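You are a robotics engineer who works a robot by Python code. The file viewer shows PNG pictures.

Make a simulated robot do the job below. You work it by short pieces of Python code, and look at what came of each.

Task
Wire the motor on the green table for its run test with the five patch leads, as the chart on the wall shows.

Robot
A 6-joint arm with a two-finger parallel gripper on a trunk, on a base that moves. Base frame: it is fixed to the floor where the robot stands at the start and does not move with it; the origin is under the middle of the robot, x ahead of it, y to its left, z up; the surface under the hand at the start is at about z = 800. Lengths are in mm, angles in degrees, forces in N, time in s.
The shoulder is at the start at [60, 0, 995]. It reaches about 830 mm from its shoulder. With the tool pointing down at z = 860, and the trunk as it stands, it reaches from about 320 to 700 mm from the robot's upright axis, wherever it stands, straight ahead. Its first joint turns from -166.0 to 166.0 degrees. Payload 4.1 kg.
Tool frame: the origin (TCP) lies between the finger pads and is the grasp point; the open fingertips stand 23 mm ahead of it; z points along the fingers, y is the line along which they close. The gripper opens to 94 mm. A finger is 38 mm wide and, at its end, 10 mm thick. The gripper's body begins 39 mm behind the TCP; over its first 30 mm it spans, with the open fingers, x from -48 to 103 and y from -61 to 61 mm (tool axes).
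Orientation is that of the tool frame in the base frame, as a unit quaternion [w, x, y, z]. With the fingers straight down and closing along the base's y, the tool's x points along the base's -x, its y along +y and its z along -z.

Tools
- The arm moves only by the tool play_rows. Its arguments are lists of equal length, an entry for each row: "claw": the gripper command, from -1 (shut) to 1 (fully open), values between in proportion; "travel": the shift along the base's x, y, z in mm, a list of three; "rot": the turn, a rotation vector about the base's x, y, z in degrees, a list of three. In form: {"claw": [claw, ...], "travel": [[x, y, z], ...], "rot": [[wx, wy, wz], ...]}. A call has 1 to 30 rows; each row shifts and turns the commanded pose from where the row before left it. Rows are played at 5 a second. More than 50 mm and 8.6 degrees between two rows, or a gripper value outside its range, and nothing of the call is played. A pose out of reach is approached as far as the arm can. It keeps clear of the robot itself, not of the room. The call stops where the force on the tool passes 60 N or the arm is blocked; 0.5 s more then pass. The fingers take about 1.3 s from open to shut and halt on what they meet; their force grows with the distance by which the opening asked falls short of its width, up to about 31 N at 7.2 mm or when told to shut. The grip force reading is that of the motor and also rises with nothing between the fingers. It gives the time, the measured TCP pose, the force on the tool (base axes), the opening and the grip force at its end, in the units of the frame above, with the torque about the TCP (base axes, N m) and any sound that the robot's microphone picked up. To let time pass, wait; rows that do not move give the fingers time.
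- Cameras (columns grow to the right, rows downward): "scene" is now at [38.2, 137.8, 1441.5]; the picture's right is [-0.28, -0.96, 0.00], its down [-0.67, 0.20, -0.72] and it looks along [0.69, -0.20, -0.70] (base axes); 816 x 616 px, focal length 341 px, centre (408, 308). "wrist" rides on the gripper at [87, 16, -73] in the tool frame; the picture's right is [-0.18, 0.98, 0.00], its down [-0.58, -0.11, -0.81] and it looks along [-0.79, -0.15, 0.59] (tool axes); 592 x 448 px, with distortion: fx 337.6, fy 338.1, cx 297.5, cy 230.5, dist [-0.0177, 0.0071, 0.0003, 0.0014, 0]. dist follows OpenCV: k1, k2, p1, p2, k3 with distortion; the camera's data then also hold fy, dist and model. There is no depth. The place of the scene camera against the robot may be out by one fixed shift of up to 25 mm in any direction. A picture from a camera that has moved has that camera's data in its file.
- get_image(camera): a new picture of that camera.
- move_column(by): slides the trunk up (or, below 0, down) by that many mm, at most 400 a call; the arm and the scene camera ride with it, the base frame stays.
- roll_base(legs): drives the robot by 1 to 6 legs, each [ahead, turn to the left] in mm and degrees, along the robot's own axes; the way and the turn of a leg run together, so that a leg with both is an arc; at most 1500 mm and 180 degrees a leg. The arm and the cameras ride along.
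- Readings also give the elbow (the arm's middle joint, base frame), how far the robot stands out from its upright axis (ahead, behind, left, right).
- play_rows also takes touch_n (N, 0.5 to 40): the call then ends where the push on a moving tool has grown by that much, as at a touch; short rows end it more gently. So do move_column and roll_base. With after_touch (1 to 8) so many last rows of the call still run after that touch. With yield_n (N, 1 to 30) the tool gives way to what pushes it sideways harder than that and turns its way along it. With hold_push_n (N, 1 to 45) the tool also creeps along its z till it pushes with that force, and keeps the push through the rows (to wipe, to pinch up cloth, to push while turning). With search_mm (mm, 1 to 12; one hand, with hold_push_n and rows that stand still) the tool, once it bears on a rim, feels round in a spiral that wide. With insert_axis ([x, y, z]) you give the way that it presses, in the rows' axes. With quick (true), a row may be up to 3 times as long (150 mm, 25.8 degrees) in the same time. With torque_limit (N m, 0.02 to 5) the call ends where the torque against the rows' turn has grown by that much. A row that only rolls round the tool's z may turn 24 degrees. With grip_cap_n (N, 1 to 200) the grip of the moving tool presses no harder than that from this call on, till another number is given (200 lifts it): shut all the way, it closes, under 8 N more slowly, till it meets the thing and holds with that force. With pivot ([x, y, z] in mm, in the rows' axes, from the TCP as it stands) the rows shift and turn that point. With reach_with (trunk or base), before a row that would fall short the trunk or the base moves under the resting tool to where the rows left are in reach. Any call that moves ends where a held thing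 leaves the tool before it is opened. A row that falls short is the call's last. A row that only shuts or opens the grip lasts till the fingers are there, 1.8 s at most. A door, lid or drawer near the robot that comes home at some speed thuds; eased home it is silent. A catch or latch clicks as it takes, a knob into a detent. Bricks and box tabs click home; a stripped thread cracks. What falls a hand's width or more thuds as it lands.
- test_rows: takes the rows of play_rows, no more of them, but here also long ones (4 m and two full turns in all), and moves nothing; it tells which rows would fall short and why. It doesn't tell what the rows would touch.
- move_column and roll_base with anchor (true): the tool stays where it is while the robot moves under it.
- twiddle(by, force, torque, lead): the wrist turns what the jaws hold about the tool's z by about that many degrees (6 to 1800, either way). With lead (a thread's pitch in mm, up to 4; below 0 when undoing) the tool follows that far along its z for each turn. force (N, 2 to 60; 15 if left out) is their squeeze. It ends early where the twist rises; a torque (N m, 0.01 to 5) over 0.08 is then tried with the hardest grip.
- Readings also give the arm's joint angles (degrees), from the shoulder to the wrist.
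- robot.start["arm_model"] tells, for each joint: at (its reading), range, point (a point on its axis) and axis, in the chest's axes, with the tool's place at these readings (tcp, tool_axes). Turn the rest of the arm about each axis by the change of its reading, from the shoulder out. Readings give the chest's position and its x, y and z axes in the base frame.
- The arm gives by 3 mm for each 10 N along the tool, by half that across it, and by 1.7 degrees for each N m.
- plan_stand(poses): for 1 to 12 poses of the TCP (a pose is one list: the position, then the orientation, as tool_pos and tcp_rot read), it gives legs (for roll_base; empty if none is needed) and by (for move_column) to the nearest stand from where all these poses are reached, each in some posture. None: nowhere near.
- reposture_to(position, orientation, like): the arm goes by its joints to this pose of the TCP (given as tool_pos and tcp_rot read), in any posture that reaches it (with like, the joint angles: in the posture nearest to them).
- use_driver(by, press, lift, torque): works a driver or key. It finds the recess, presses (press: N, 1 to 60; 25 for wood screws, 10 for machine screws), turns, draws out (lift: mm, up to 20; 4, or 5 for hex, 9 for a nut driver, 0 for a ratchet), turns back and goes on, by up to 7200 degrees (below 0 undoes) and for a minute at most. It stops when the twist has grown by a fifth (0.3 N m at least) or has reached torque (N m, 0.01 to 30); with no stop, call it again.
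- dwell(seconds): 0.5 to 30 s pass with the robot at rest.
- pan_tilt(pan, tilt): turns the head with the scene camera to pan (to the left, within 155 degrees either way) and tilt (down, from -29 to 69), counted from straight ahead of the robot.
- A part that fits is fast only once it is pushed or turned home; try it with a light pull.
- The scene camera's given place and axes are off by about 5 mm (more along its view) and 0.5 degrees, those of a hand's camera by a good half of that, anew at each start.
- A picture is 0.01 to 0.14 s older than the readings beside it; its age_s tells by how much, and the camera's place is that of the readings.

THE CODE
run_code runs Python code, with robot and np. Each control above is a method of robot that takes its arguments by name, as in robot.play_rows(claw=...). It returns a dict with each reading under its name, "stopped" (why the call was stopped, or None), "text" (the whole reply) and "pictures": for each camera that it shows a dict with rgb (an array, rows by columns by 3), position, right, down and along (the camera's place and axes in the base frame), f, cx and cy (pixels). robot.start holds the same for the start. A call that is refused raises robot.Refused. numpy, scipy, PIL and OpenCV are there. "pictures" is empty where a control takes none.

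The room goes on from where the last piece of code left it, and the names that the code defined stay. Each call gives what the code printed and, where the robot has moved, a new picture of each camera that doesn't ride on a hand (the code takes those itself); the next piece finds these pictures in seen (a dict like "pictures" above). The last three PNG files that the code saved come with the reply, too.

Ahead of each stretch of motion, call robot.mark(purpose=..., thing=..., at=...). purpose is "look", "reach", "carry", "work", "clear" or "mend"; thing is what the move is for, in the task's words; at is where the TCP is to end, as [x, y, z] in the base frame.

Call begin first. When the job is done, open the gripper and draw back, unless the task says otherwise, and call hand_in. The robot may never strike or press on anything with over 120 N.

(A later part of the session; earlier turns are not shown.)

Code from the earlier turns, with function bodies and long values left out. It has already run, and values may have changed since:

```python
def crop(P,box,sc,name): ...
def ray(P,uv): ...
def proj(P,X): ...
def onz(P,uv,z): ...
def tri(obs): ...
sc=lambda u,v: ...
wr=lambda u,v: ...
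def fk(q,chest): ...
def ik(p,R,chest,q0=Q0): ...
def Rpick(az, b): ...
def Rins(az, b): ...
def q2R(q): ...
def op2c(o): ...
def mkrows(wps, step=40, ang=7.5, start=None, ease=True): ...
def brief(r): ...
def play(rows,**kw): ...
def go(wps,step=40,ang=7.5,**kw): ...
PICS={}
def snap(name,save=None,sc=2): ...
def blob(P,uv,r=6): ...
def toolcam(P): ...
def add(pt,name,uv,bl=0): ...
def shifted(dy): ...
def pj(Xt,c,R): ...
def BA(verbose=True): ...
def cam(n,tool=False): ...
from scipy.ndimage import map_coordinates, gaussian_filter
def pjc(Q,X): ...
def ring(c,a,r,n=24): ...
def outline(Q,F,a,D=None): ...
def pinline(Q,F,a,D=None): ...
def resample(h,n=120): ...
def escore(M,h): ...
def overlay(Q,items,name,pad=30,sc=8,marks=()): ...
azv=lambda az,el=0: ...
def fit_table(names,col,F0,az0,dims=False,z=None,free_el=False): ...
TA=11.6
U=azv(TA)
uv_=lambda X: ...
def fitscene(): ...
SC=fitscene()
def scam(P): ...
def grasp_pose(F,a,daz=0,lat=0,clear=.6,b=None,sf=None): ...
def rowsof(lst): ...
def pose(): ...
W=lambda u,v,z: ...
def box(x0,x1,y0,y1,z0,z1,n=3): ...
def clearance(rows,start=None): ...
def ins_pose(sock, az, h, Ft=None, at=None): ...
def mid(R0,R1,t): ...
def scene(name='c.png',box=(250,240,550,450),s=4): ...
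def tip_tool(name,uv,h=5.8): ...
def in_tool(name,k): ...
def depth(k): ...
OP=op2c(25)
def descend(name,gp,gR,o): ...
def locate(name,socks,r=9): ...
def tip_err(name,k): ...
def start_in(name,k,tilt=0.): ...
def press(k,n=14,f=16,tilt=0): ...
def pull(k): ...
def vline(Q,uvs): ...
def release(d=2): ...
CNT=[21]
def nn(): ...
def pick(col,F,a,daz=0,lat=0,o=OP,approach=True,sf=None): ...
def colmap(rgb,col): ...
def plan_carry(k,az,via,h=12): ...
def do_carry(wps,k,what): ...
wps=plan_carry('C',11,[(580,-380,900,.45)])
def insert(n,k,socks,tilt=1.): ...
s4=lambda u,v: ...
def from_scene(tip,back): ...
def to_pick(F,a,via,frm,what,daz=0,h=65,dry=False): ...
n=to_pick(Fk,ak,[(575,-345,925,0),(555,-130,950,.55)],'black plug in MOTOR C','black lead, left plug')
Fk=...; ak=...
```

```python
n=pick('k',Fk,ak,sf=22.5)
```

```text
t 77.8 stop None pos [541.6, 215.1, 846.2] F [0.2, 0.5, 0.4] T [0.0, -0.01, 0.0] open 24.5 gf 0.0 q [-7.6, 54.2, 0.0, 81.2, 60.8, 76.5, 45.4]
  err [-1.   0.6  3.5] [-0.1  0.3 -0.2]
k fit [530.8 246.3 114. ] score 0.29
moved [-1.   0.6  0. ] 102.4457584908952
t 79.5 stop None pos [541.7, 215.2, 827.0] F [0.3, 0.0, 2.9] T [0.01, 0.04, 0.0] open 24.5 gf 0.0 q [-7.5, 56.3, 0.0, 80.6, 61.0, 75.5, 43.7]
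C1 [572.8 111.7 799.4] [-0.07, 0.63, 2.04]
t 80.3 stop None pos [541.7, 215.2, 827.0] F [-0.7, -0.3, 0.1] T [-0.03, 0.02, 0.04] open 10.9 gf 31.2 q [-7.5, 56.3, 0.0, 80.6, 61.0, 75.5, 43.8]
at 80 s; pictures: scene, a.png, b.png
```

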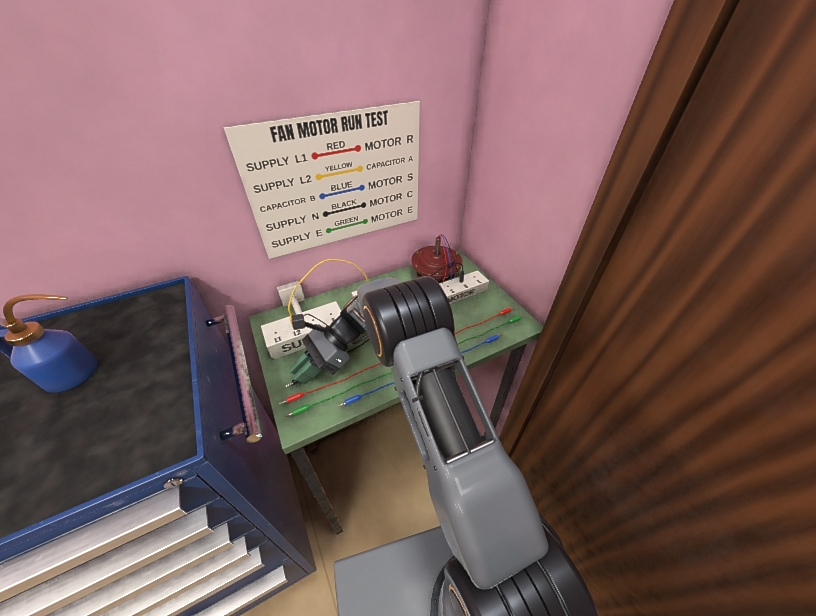

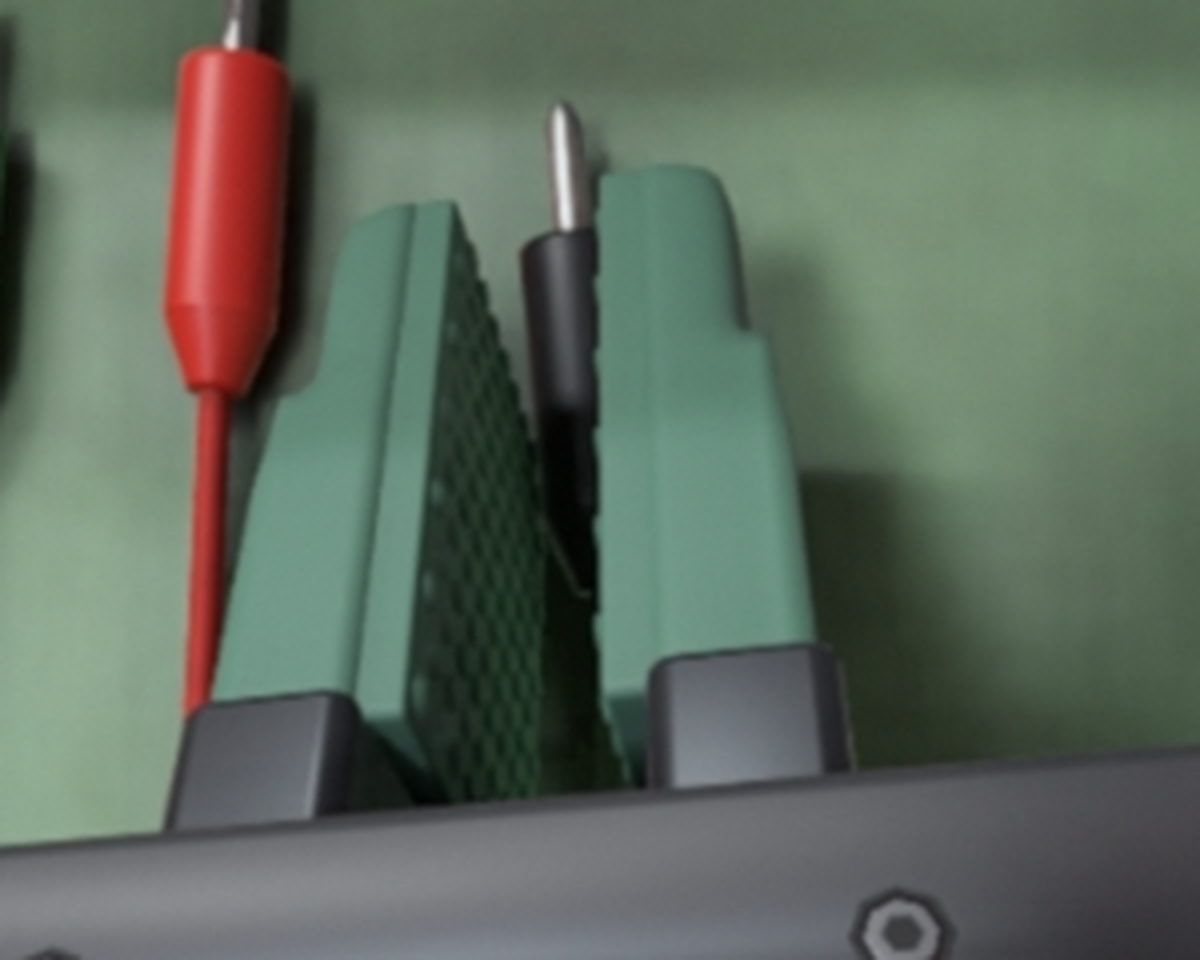

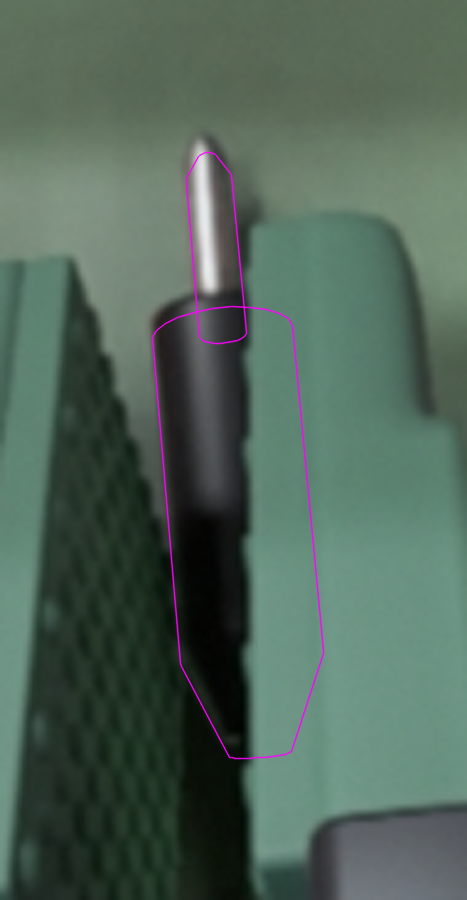

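```python
tt=tip_tool(n,(289.8,104.3),6.0)
wps=plan_carry('N',11,[(595,65,910,.5)])
n=do_carry(wps,'N','black lead plug')
```

```text
tip s 40.2 y -0.1
18 {('rail', 'sup'): (np.float64(29.7), 0), ('block', 'sup'): (np.float64(26.0), 0), ('rail', 'archY'): (np.float64(9.8), 17), ('block', 'archY'): (np.float64(15.1), 17)} every row is in reach
t 84.4 stop None pos [649.5, 177.5, 911.9] F [0.3, -1.0, 0.3] T [0.01, 0.03, 0.03] open 10.6 gf 30.9 q [-17.7, 38.7, 0.0, 83.8, -7.2, 27.8, 11.9]
  err [ 0.8 -0.6 -0.6] [-0.1 -0.1  0.2]
at 84 s; pictures: scene, a.png, b.png, c.png
```

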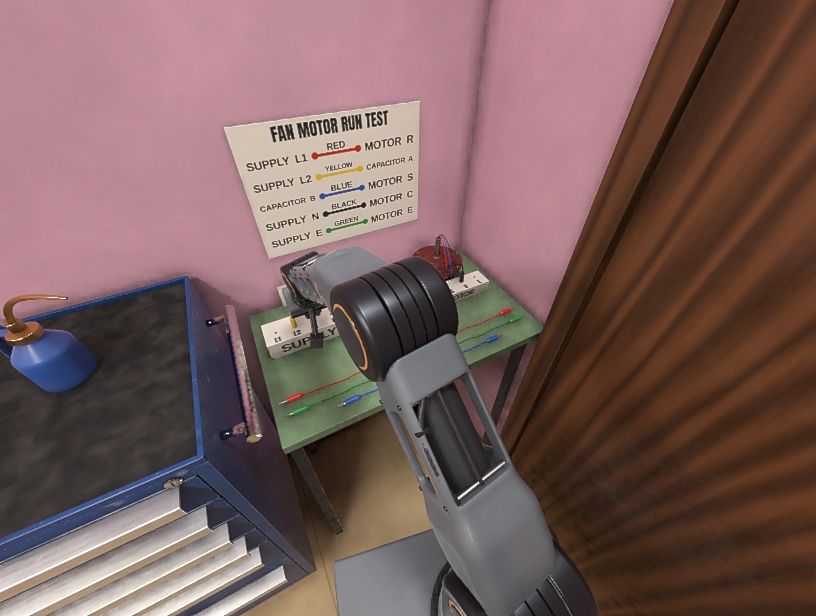

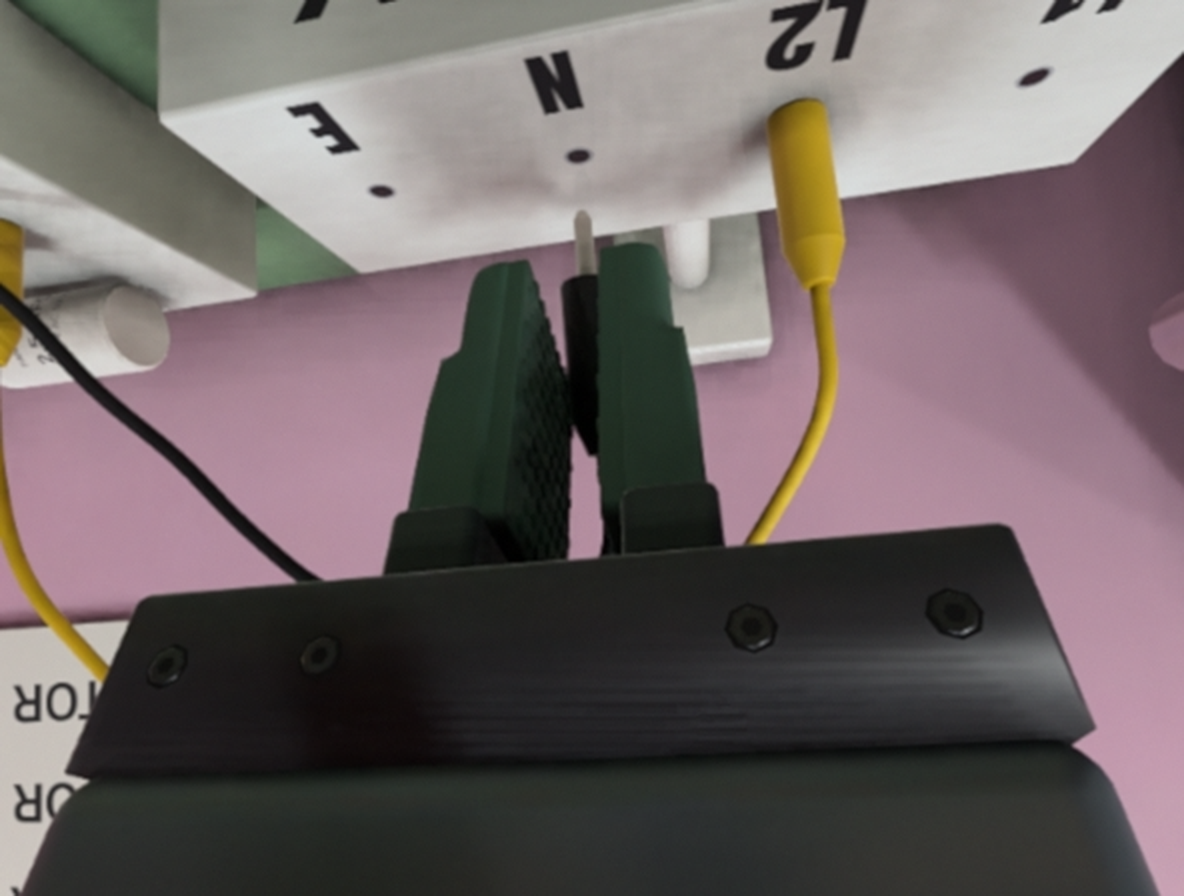

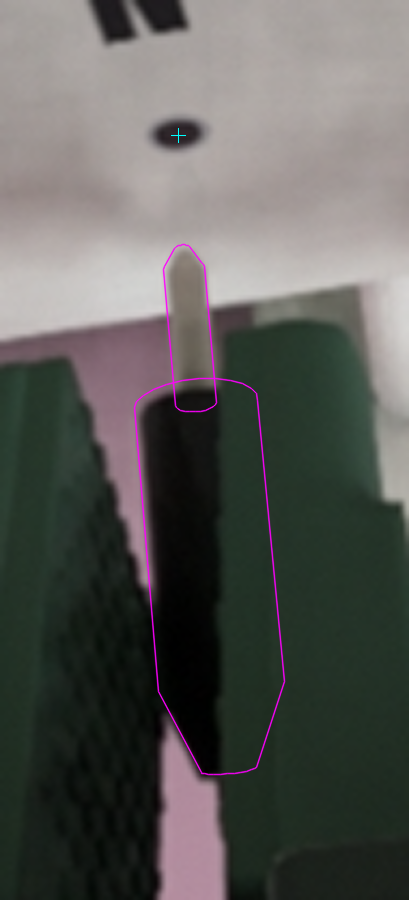

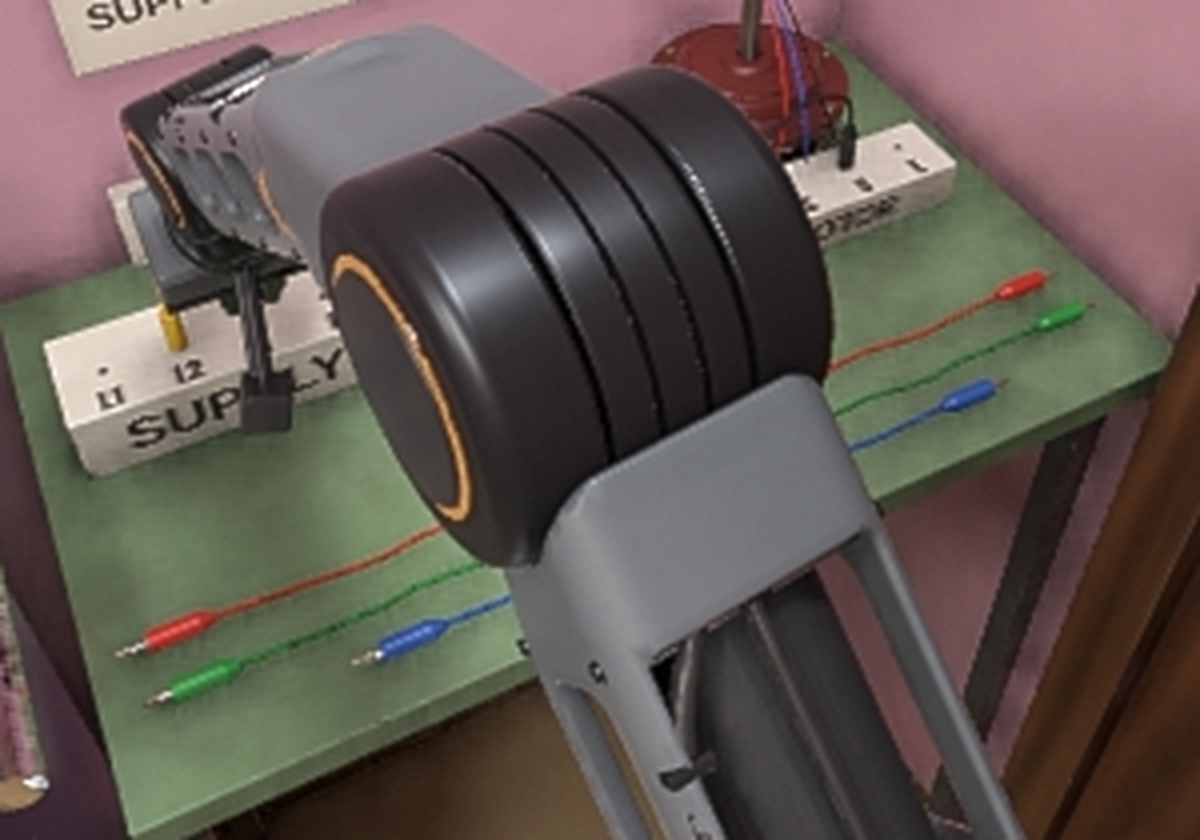

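```python
tt=tip_tool(n,(290.3,104.5),6.0)
print(insert(n,'N',['Es','N','L1'],tilt=0))
```

```text
tip s 40.1 y 0.1
Es [-0.1 -0.3] N [-0.3 -0.3] L1 [-0.2 -0.5] 
tip-sock [ 0.8 -0.5 11.7]
t 86.5 stop None pos [648.4, 178.1, 895.2] F [1.1, -0.4, 2.2] T [-0.02, -0.03, 0.0] open 10.6 gf 31.0 q [-17.8, 40.2, 0.0, 84.6, -8.1, 25.5, 13.1]
depth [ 0.   0.2 -5.7]
t 89.5 stop stopped in row 13: the force on the tool changed by as much as was asked; the commanded pose now lies on the row's line, as far along as the tool got pos [648.7, 178.5, 882.1] F [-0.1, -1.4, 1.9] T [0.07, -0.11, -0.05] open 10.6 gf 31.1 q [-17.9, 41.1, 0.0, 85.6, -9.5, 22.9, 14.5]
depth [  0.8   0.4 -18.1] C2 2.6 heard snap
t 90.4 stop None pos [648.6, 178.5, 882.6] F [4.0, 0.7, -5.0] T [-0.03, -0.03, 0.0] open 10.6 gf 31.0 q [-17.9, 41.3, 0.0, 84.7, -8.7, 24.8, 13.7]
pull depth [ -0.6   0.4 -17.9] [2.57, -0.67, -3.74] None
True
at 90 s; pictures: scene, a.png
```

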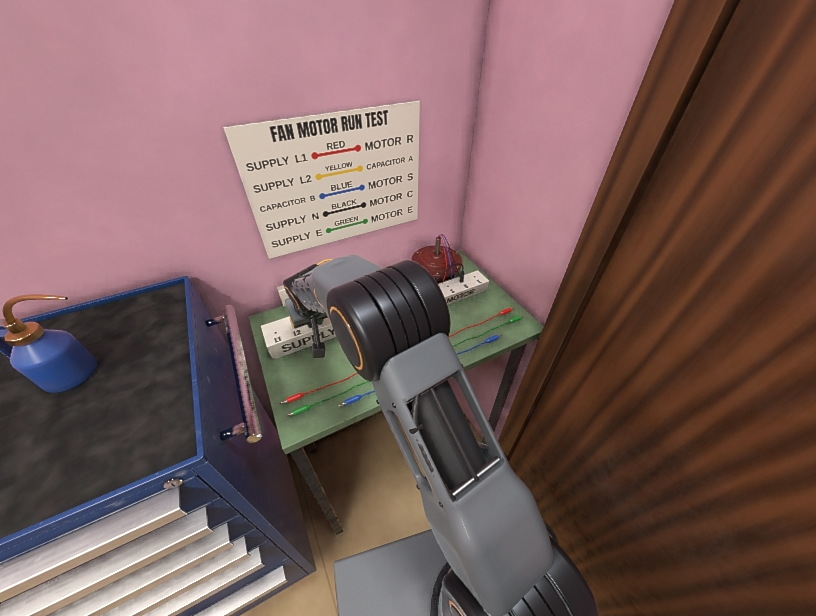

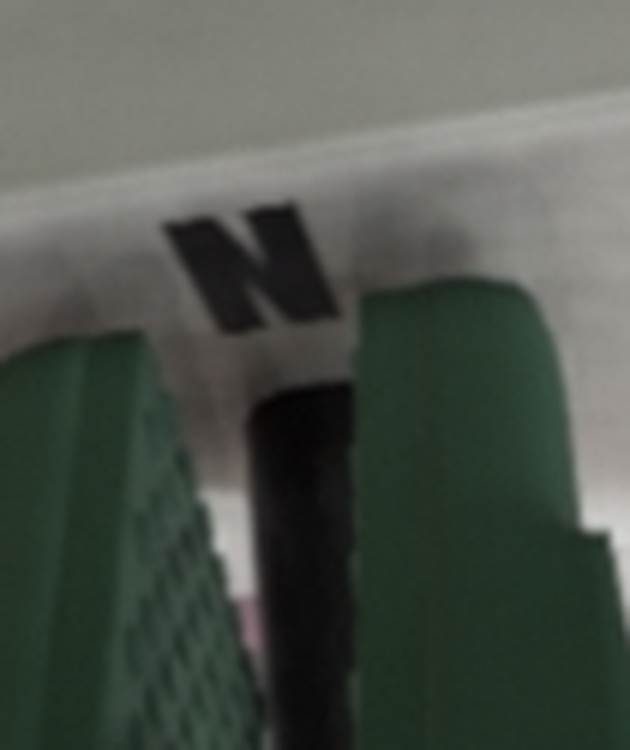

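```python
p,R=pose();out=p-R[:,2]*25+W(-12,0,0)
wps=[(out,R,OP),(W(575,15,945),R,OP)]
robot.mark(purpose='clear',thing='black plug in SUPPLY N',at=wps[-1][0].tolist());release()
go(wps,step=40);n=nn();snap(n,'a.png');scene();NB=n
```

```text
t 91.5 stop None pos [646.6, 179.8, 884.6] F [0.2, -0.4, -0.2] T [0.02, 0.05, -0.03] open 24.7 gf 0.1 q [-17.9, 41.2, 0.0, 84.9, -8.0, 24.5, 13.2]
t 92.7 stop None pos [560.7, 128.6, 944.3] F [-1.3, -0.3, -0.6] T [0.01, -0.02, -0.03] open 24.7 gf 0.1 q [-15.3, 20.0, 0.0, 108.0, -6.9, 22.0, 9.8]
  err [ 0.7 -1.6 -0.7] [-0.1 -0.6  0. ]
at 93 s; pictures: scene, a.png, c.png
```

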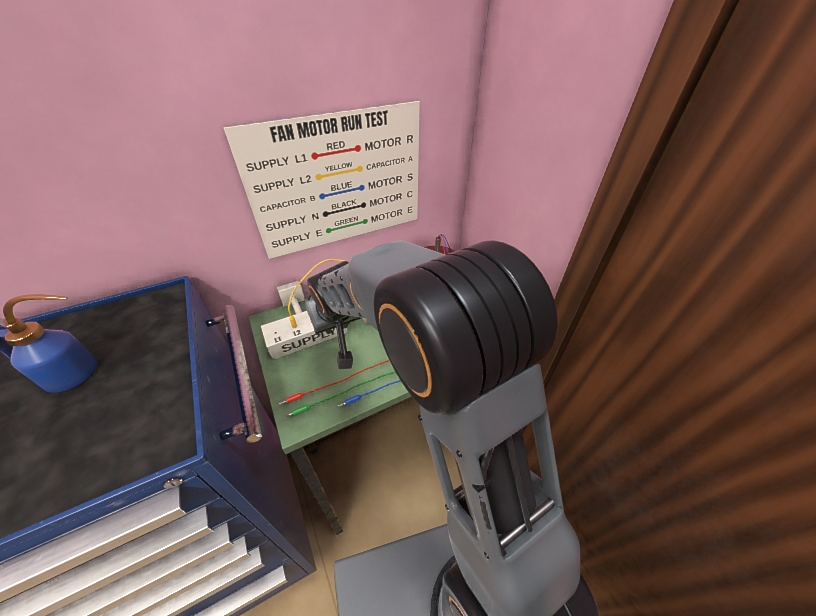

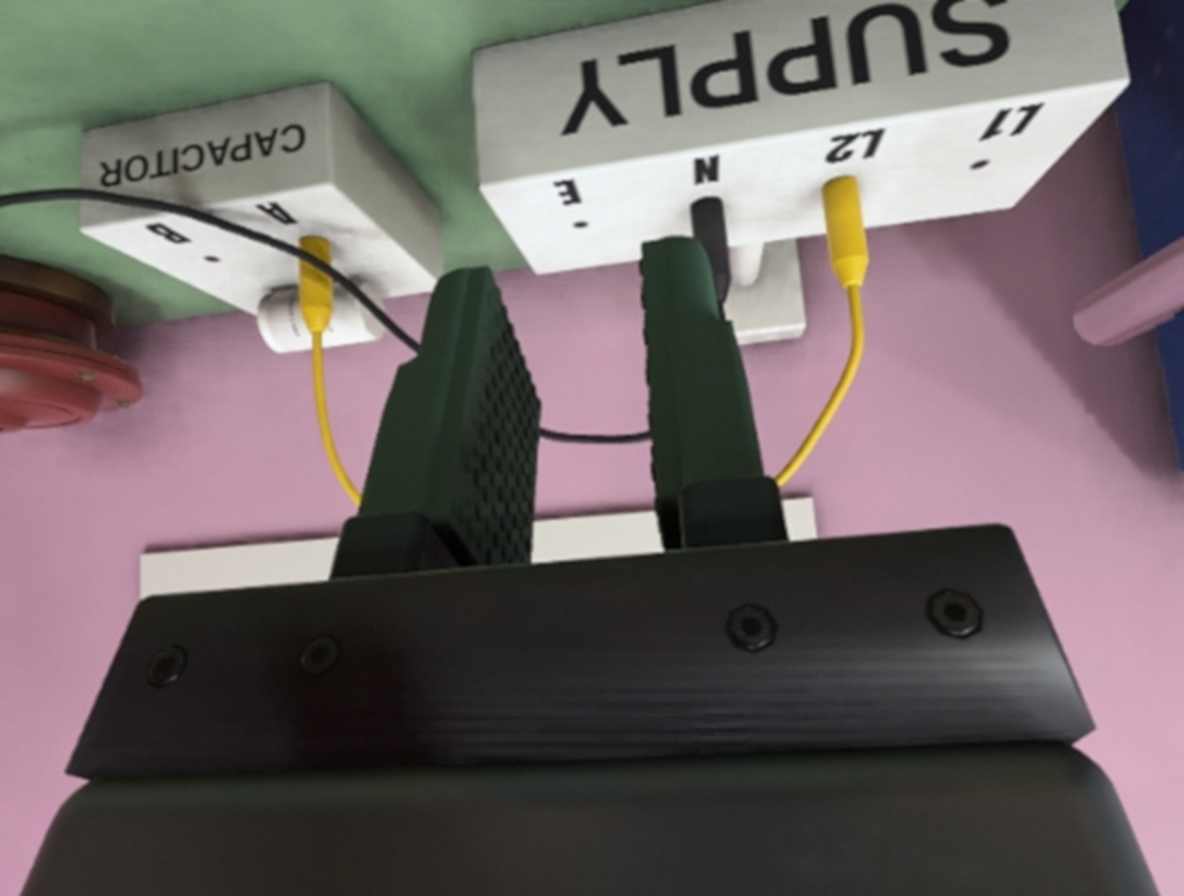

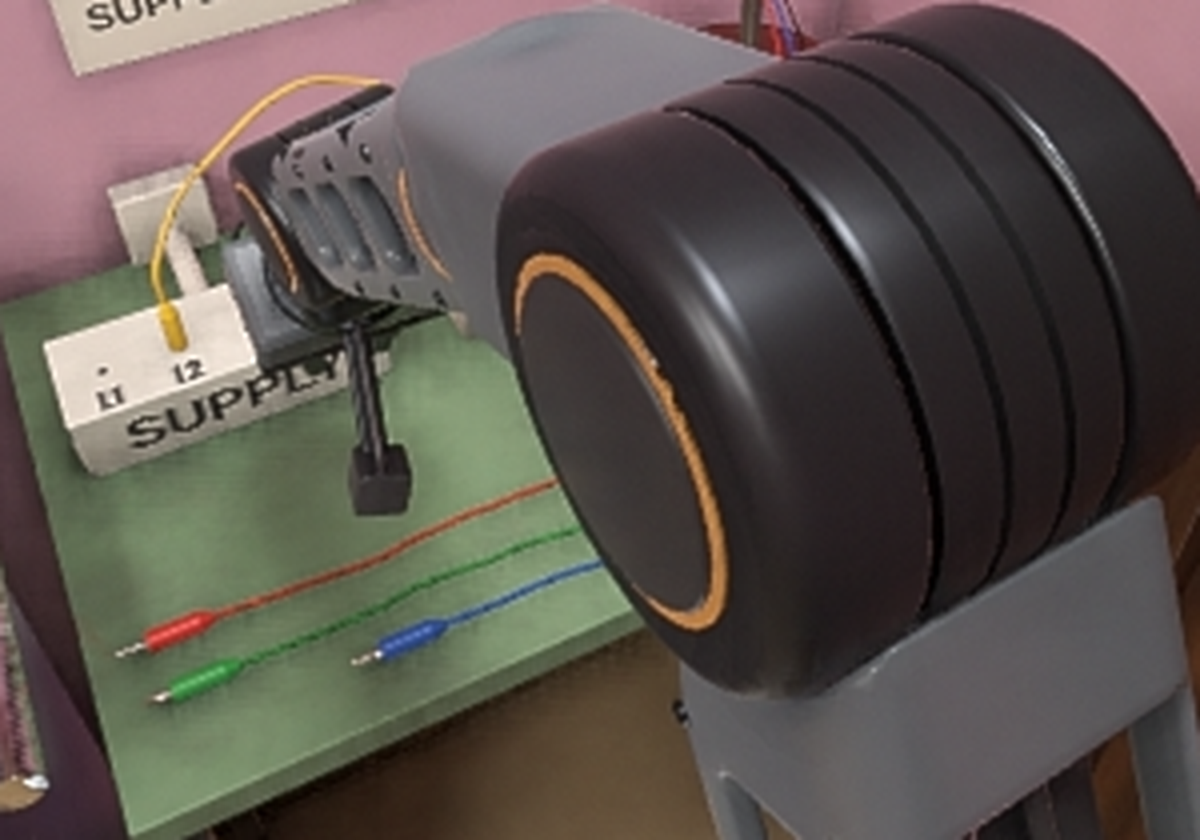

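```python
prev='w%d'%(CNT[0]-1);crop(PICS[prev],(0,0,592,448),2,'a.png')
Q=cam(NB);Q2=cam(prev);g=gaussian_filter(Q2['rgb'].astype(float).mean(2),1.5)
for uv in [(5,201),(60,194),(120,199),(180,211),(240,231),(290,251),(345,284),(385,320),(415,347)]:
    o,d=ray(Q,wr(*uv));X=np.array([o+d*(u-o@U)/(d@U) for u in np.arange(600,700,1.)]);u=pjc(Q2,X);ok=(u[:,0]>0)&(u[:,0]<190)&(u[:,1]>0)
    s=np.where(ok,map_coordinates(g,[u[:,1],u[:,0]],order=1),999);print(uv,uv_(X[s.argmin()]),round(s.min()),'| if u=620',uv_(X[20]),'u=650',uv_(X[50]))
```

```text
(5, 201) [ 600.  -137.3  865. ] 999 | if u=620 [ 620.  -162.1  850.7] u=650 [ 650.  -199.3  829.2]
(60, 194) [ 600.  -120.6  866. ] 999 | if u=620 [ 620.  -143.   851.8] u=650 [ 650.  -176.6  830.5]
(120, 199) [ 600.  -103.   870.4] 999 | if u=620 [ 620.  -122.8  856.8] u=650 [ 650.  -152.5  836.5]
(180, 211) [600.  -86.1 876.4] 999 | if u=620 [ 620.  -103.4  863.7] u=650 [ 650.  -129.4  844.7]
(240, 231) [600.  -69.9 884.1] 999 | if u=620 [620.  -84.8 872.6] u=650 [ 650.  -107.2  855.3]
(290, 251) [600.  -56.9 891.2] 999 | if u=620 [620.  -70.  880.6] u=650 [650.  -89.6 864.8]
(345, 284) [687.  -91.6 861.7] 24 | if u=620 [620.  -54.4 892.1] u=650 [650.  -71.1 878.5]
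(385, 320) [692.  -78.7 875.8] 27 | if u=620 [620.  -43.7 903.3] u=650 [650.  -58.3 891.9]
(415, 347) [698.  -69.9 885.7] 27 | if u=620 [620.  -35.9 911.4] u=650 [650.  -49.  901.5]
at 93 s; pictures: a.png
```

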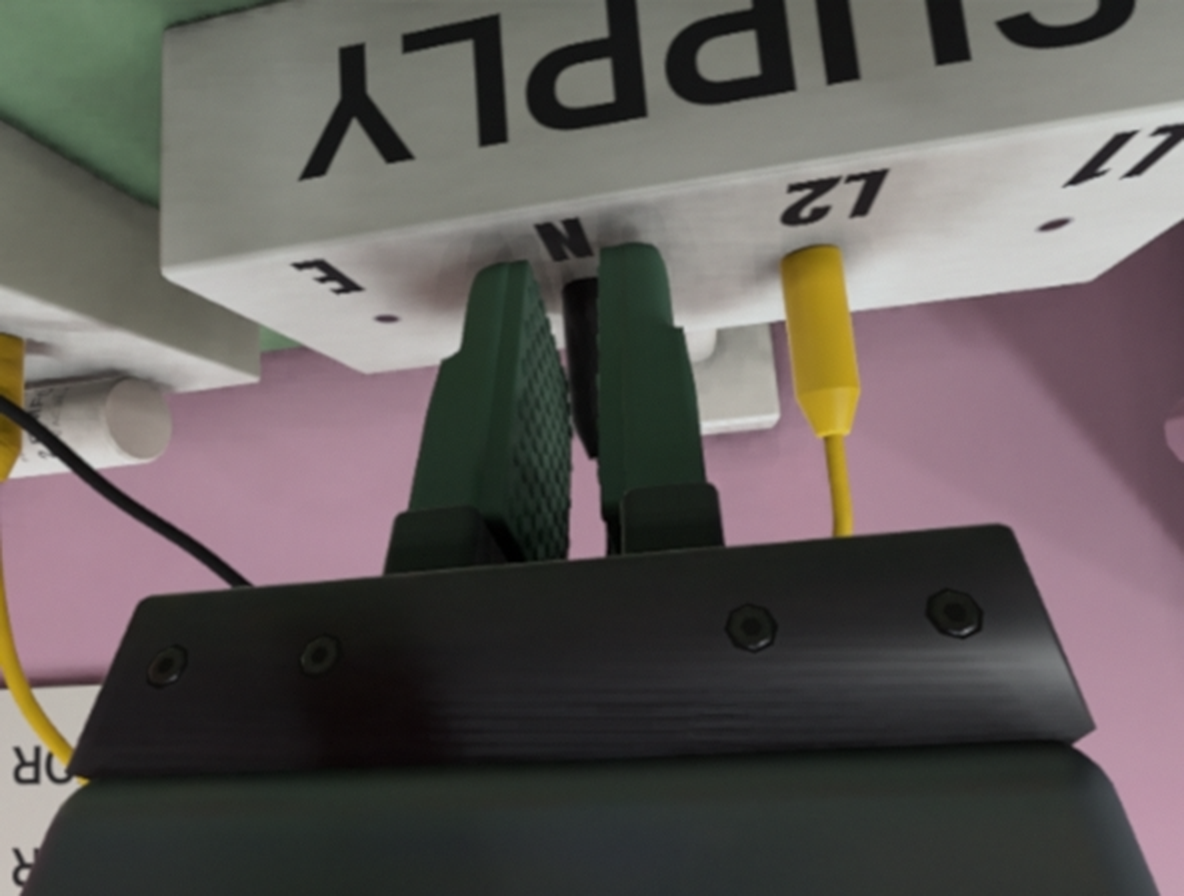

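```python
Fb,ab=np.array([450.,140.6,806]),azv(102.1)
p,R=pose();gp,gR=grasp_pose(Fb,ab)
wps=[(W(510,10,925),mid(R,gR,.55),OP),(gp+[0,0,55]-ab*6,gR,OP)]
rows=mkrows(wps);print(clearance(rows),robot.test_rows(**rows)['text'])
robot.mark(purpose='reach',thing='blue lead, left plug',at=gp.tolist())
go(wps,step=40);n=nn();snap(n,'a.png');scene()
Fb,ab,x=fit_table([n],'b',Fb,102);print(uv_(Fb),x[2]-TA);overlay(cam(n),[(Fb,ab)],'b.png')
```

```text
{} every row is in reach
t 96.5 stop None pos [458.3, 103.4, 883.7] F [0.0, 0.6, -0.3] T [0.0, -0.01, -0.02] open 24.7 gf 0.0 q [6.2, 35.9, 0.0, 109.6, 58.5, 75.6, 34.0]
  err [-0.   0.5 -0.4] [0.5 0.3 0.1]
b fit [449.5 141.2 101.9] score 0.43
[468.8  48.  806. ] 90.3499154867055
at 97 s; pictures: scene, a.png, c.png, b.png
```

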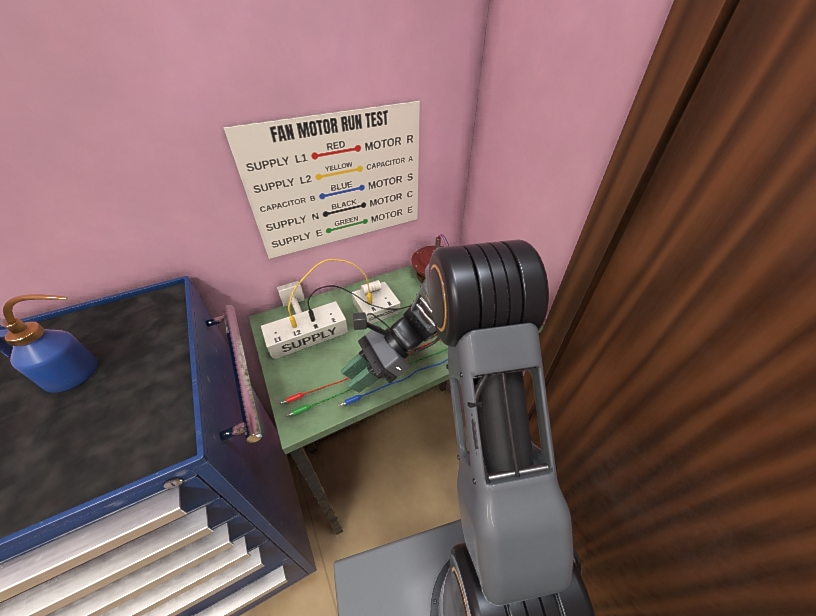

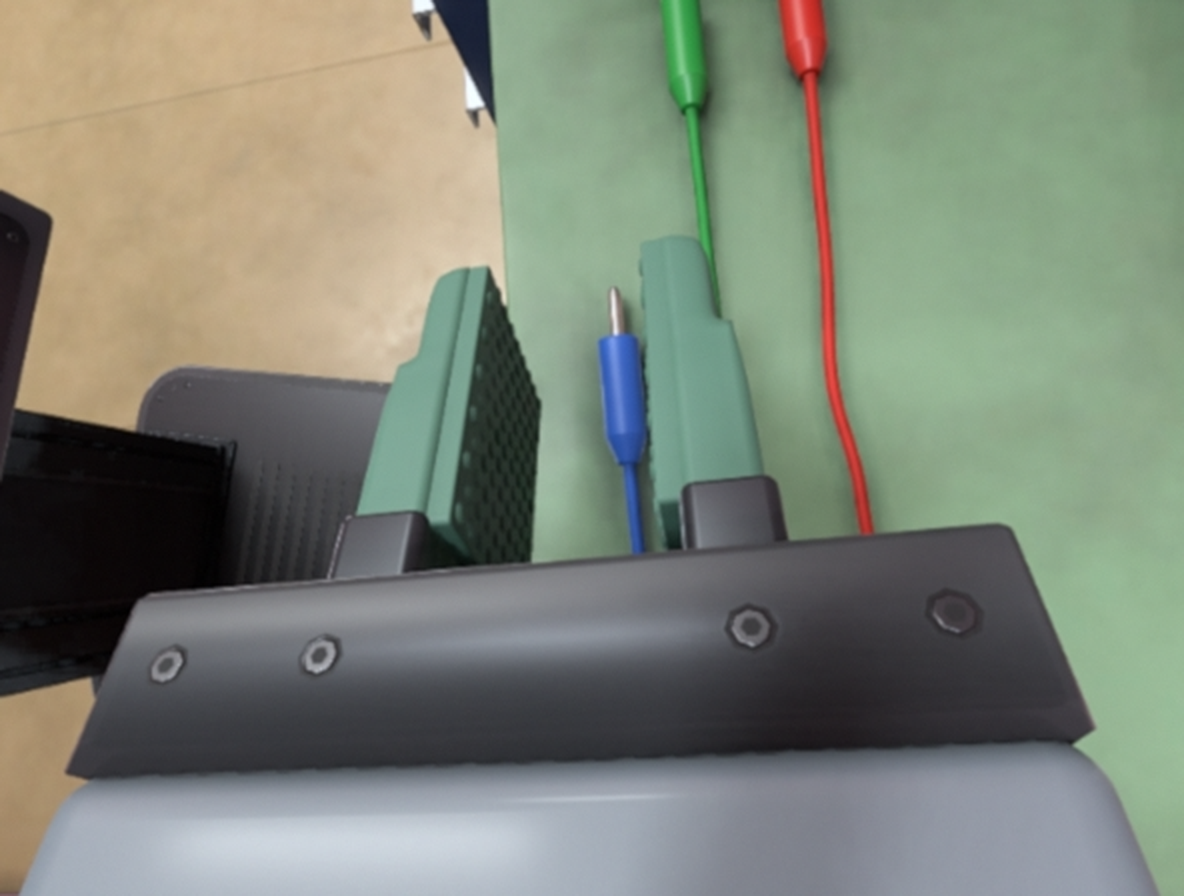

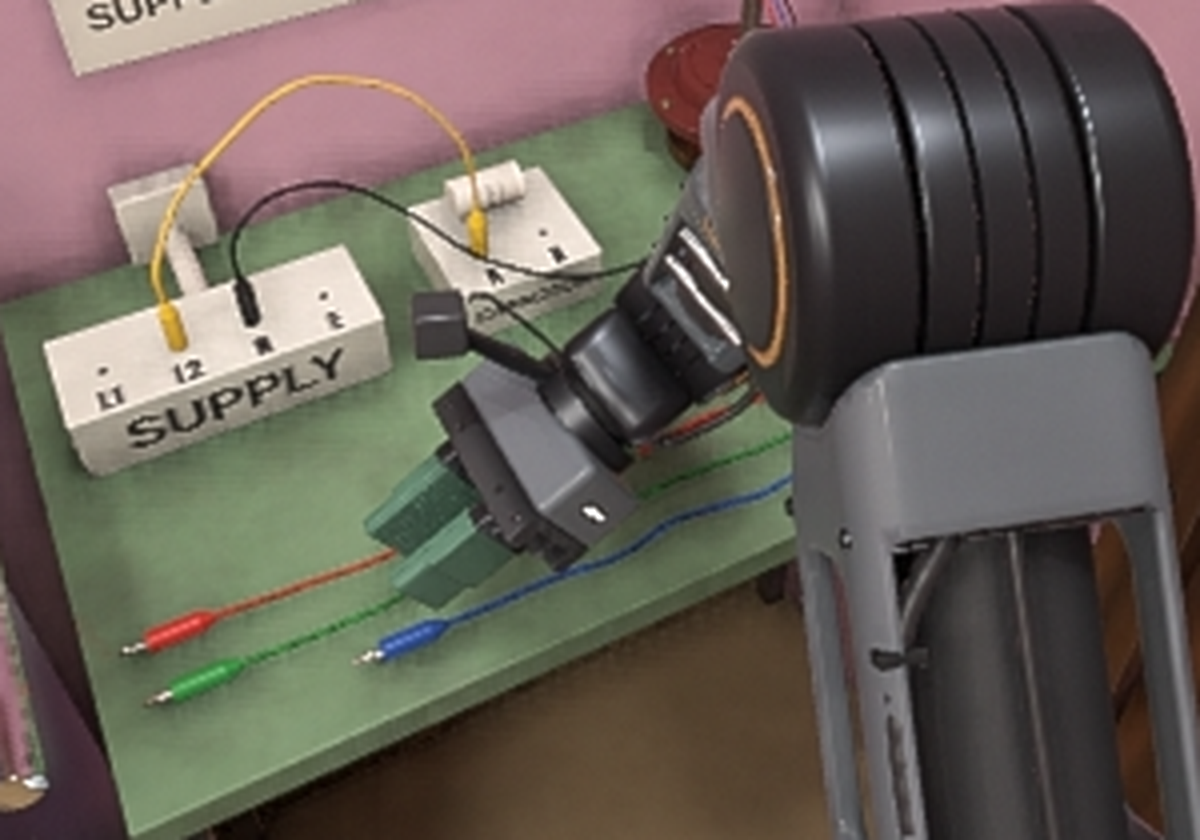

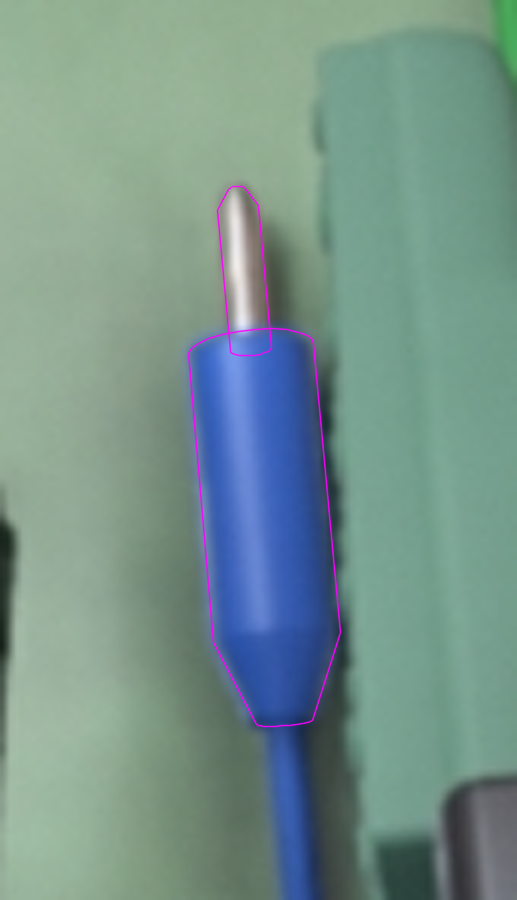

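```python
cur=np.array([wr(*p) for p in [(5,201),(60,194),(120,199),(180,211),(240,231),(290,251),(345,284),(385,320),(415,347),(470,395),(545,435),(600,440),(645,437)]])
from scipy.interpolate import interp1d
cur=interp1d(np.arange(len(cur)),cur,axis=0)(np.linspace(0,len(cur)-1,600))
for uv in [(290,188),(340,187),(400,208),(450,238),(490,258),(540,273),(590,277),(630,267)]:
    X=np.array([onz(SC,s4(*uv),z) for z in np.arange(805,980,.5)]);u=pjc(cam(NB),X);d=np.linalg.norm(u[:,None]-cur[None],axis=2).min(1);print(uv_(X[d.argmin()]),round(d.min(),1))
n=pick('b',Fb,ab)
```

```text
[708.5   1.2 927. ] 0.1
[702.5 -26.5 921.5] 0.2
[696.7 -59.1 896.5] 0.1
[687.6 -85.7 868. ] 0.2
[ 676.4 -106.9  851. ] 0.3
[ 659.3 -133.6  840.5] 0.2
[ 645.5 -162.4  836. ] 0.0
[ 644.3 -190.9  833.5] 0.2
t 97.4 stop None pos [456.7, 111.2, 842.1] F [-0.4, 0.5, -0.9] T [0.0, 0.03, 0.01] open 24.7 gf 0.1 q [5.3, 41.4, 0.0, 109.2, 60.5, 72.3, 29.2]
  err [ 0.4  1.3 -0.3] [ 0.3 -0.2  0.2]
b fit [449.8 141.7 102. ] score 0.41
moved [0.3 0.4 0. ] 90.43528179778787
t 98.9 stop None pos [456.2, 109.0, 829.8] F [-0.8, 0.3, 0.1] T [0.0, 0.0, -0.02] open 24.7 gf 0.1 q [5.5, 43.0, 0.0, 108.9, 60.8, 71.1, 28.4]
C1 [469.2  25.  801.7] [-0.01, -0.01, 0.32]
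t 100.3 stop None pos [456.2, 109.0, 829.7] F [0.3, -1.0, 0.7] T [0.02, -0.01, 0.01] open 10.7 gf 30.8 q [5.5, 43.0, 0.0, 108.9, 60.8, 71.1, 28.4]
at 100 s; pictures: scene, a.png, b.png
```

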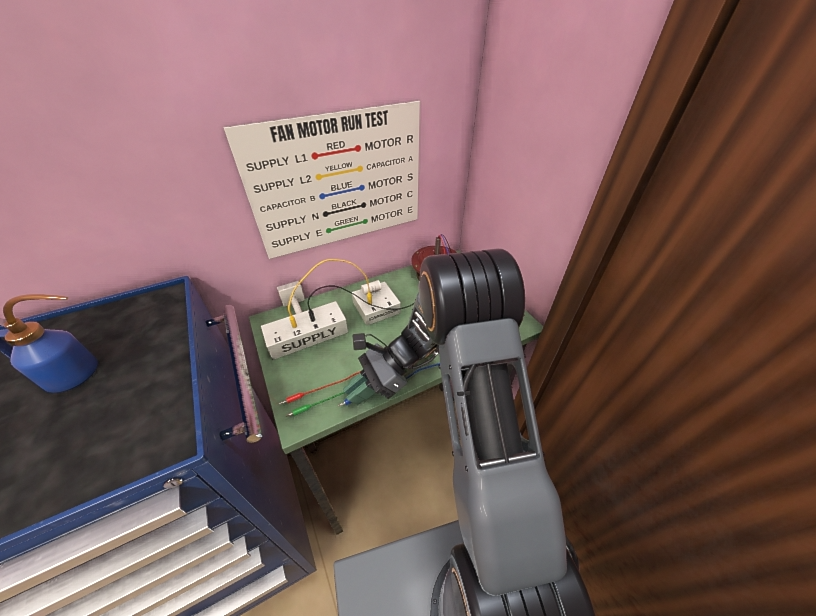

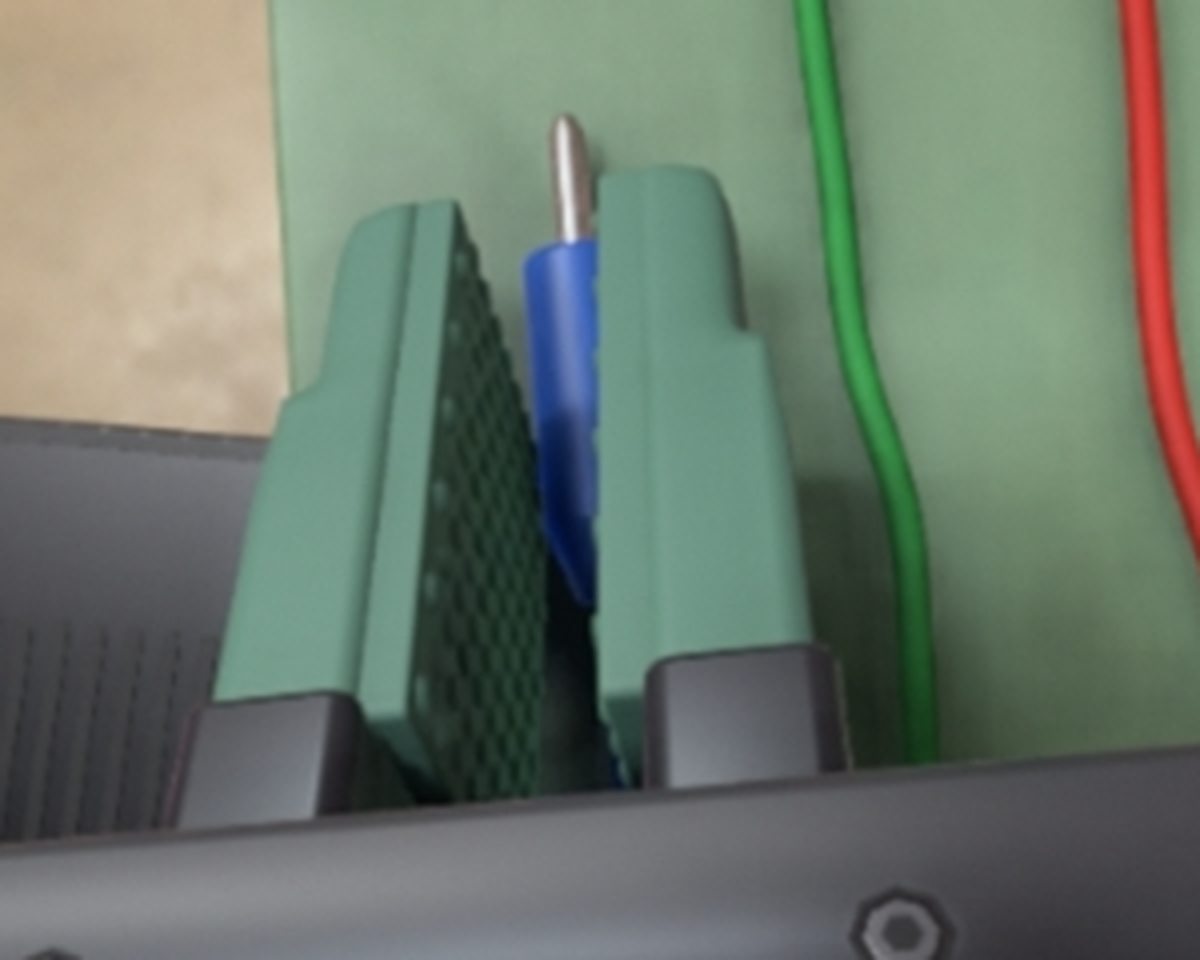

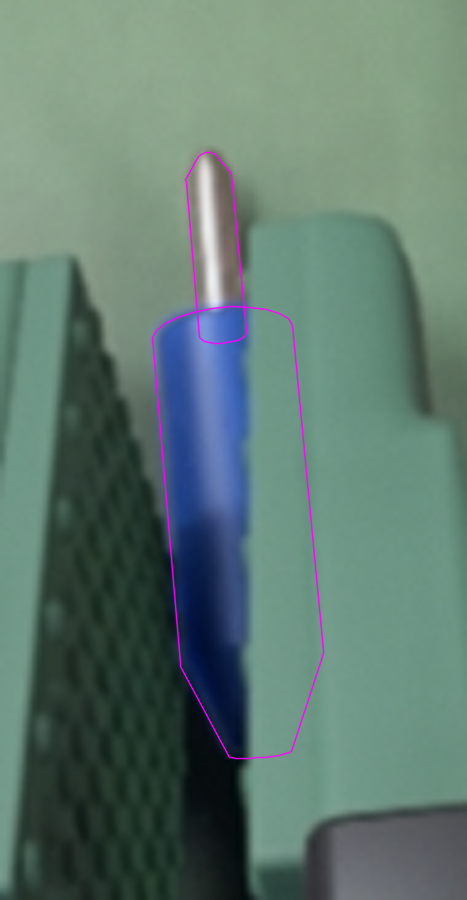

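```python
tt=tip_tool(n,(150+565/4-.5,80+112/4-.5),5.0)
wps=plan_carry('B',2,[(515,-35,905,.45),(590,-105,915,.85)])
n=do_carry(wps,'B','blue lead plug')
```

```text
tip s 39.3 y 0.0
19 {('rail', 'archY'): (np.float64(2.2), 18), ('block', 'archY'): (np.float64(7.1), 18)} every row is in reach
t 104.6 stop None pos [687.9, -10.1, 900.4] F [0.1, -0.5, 0.3] T [-0.01, 0.0, 0.01] open 10.7 gf 30.1 q [1.4, 41.9, 0.0, 80.5, 3.2, 27.5, -5.9]
  err [ 1.  -0.3 -1.1] [-0.3 -0.2 -0. ]
at 105 s; pictures: scene, a.png, b.png, c.png
```

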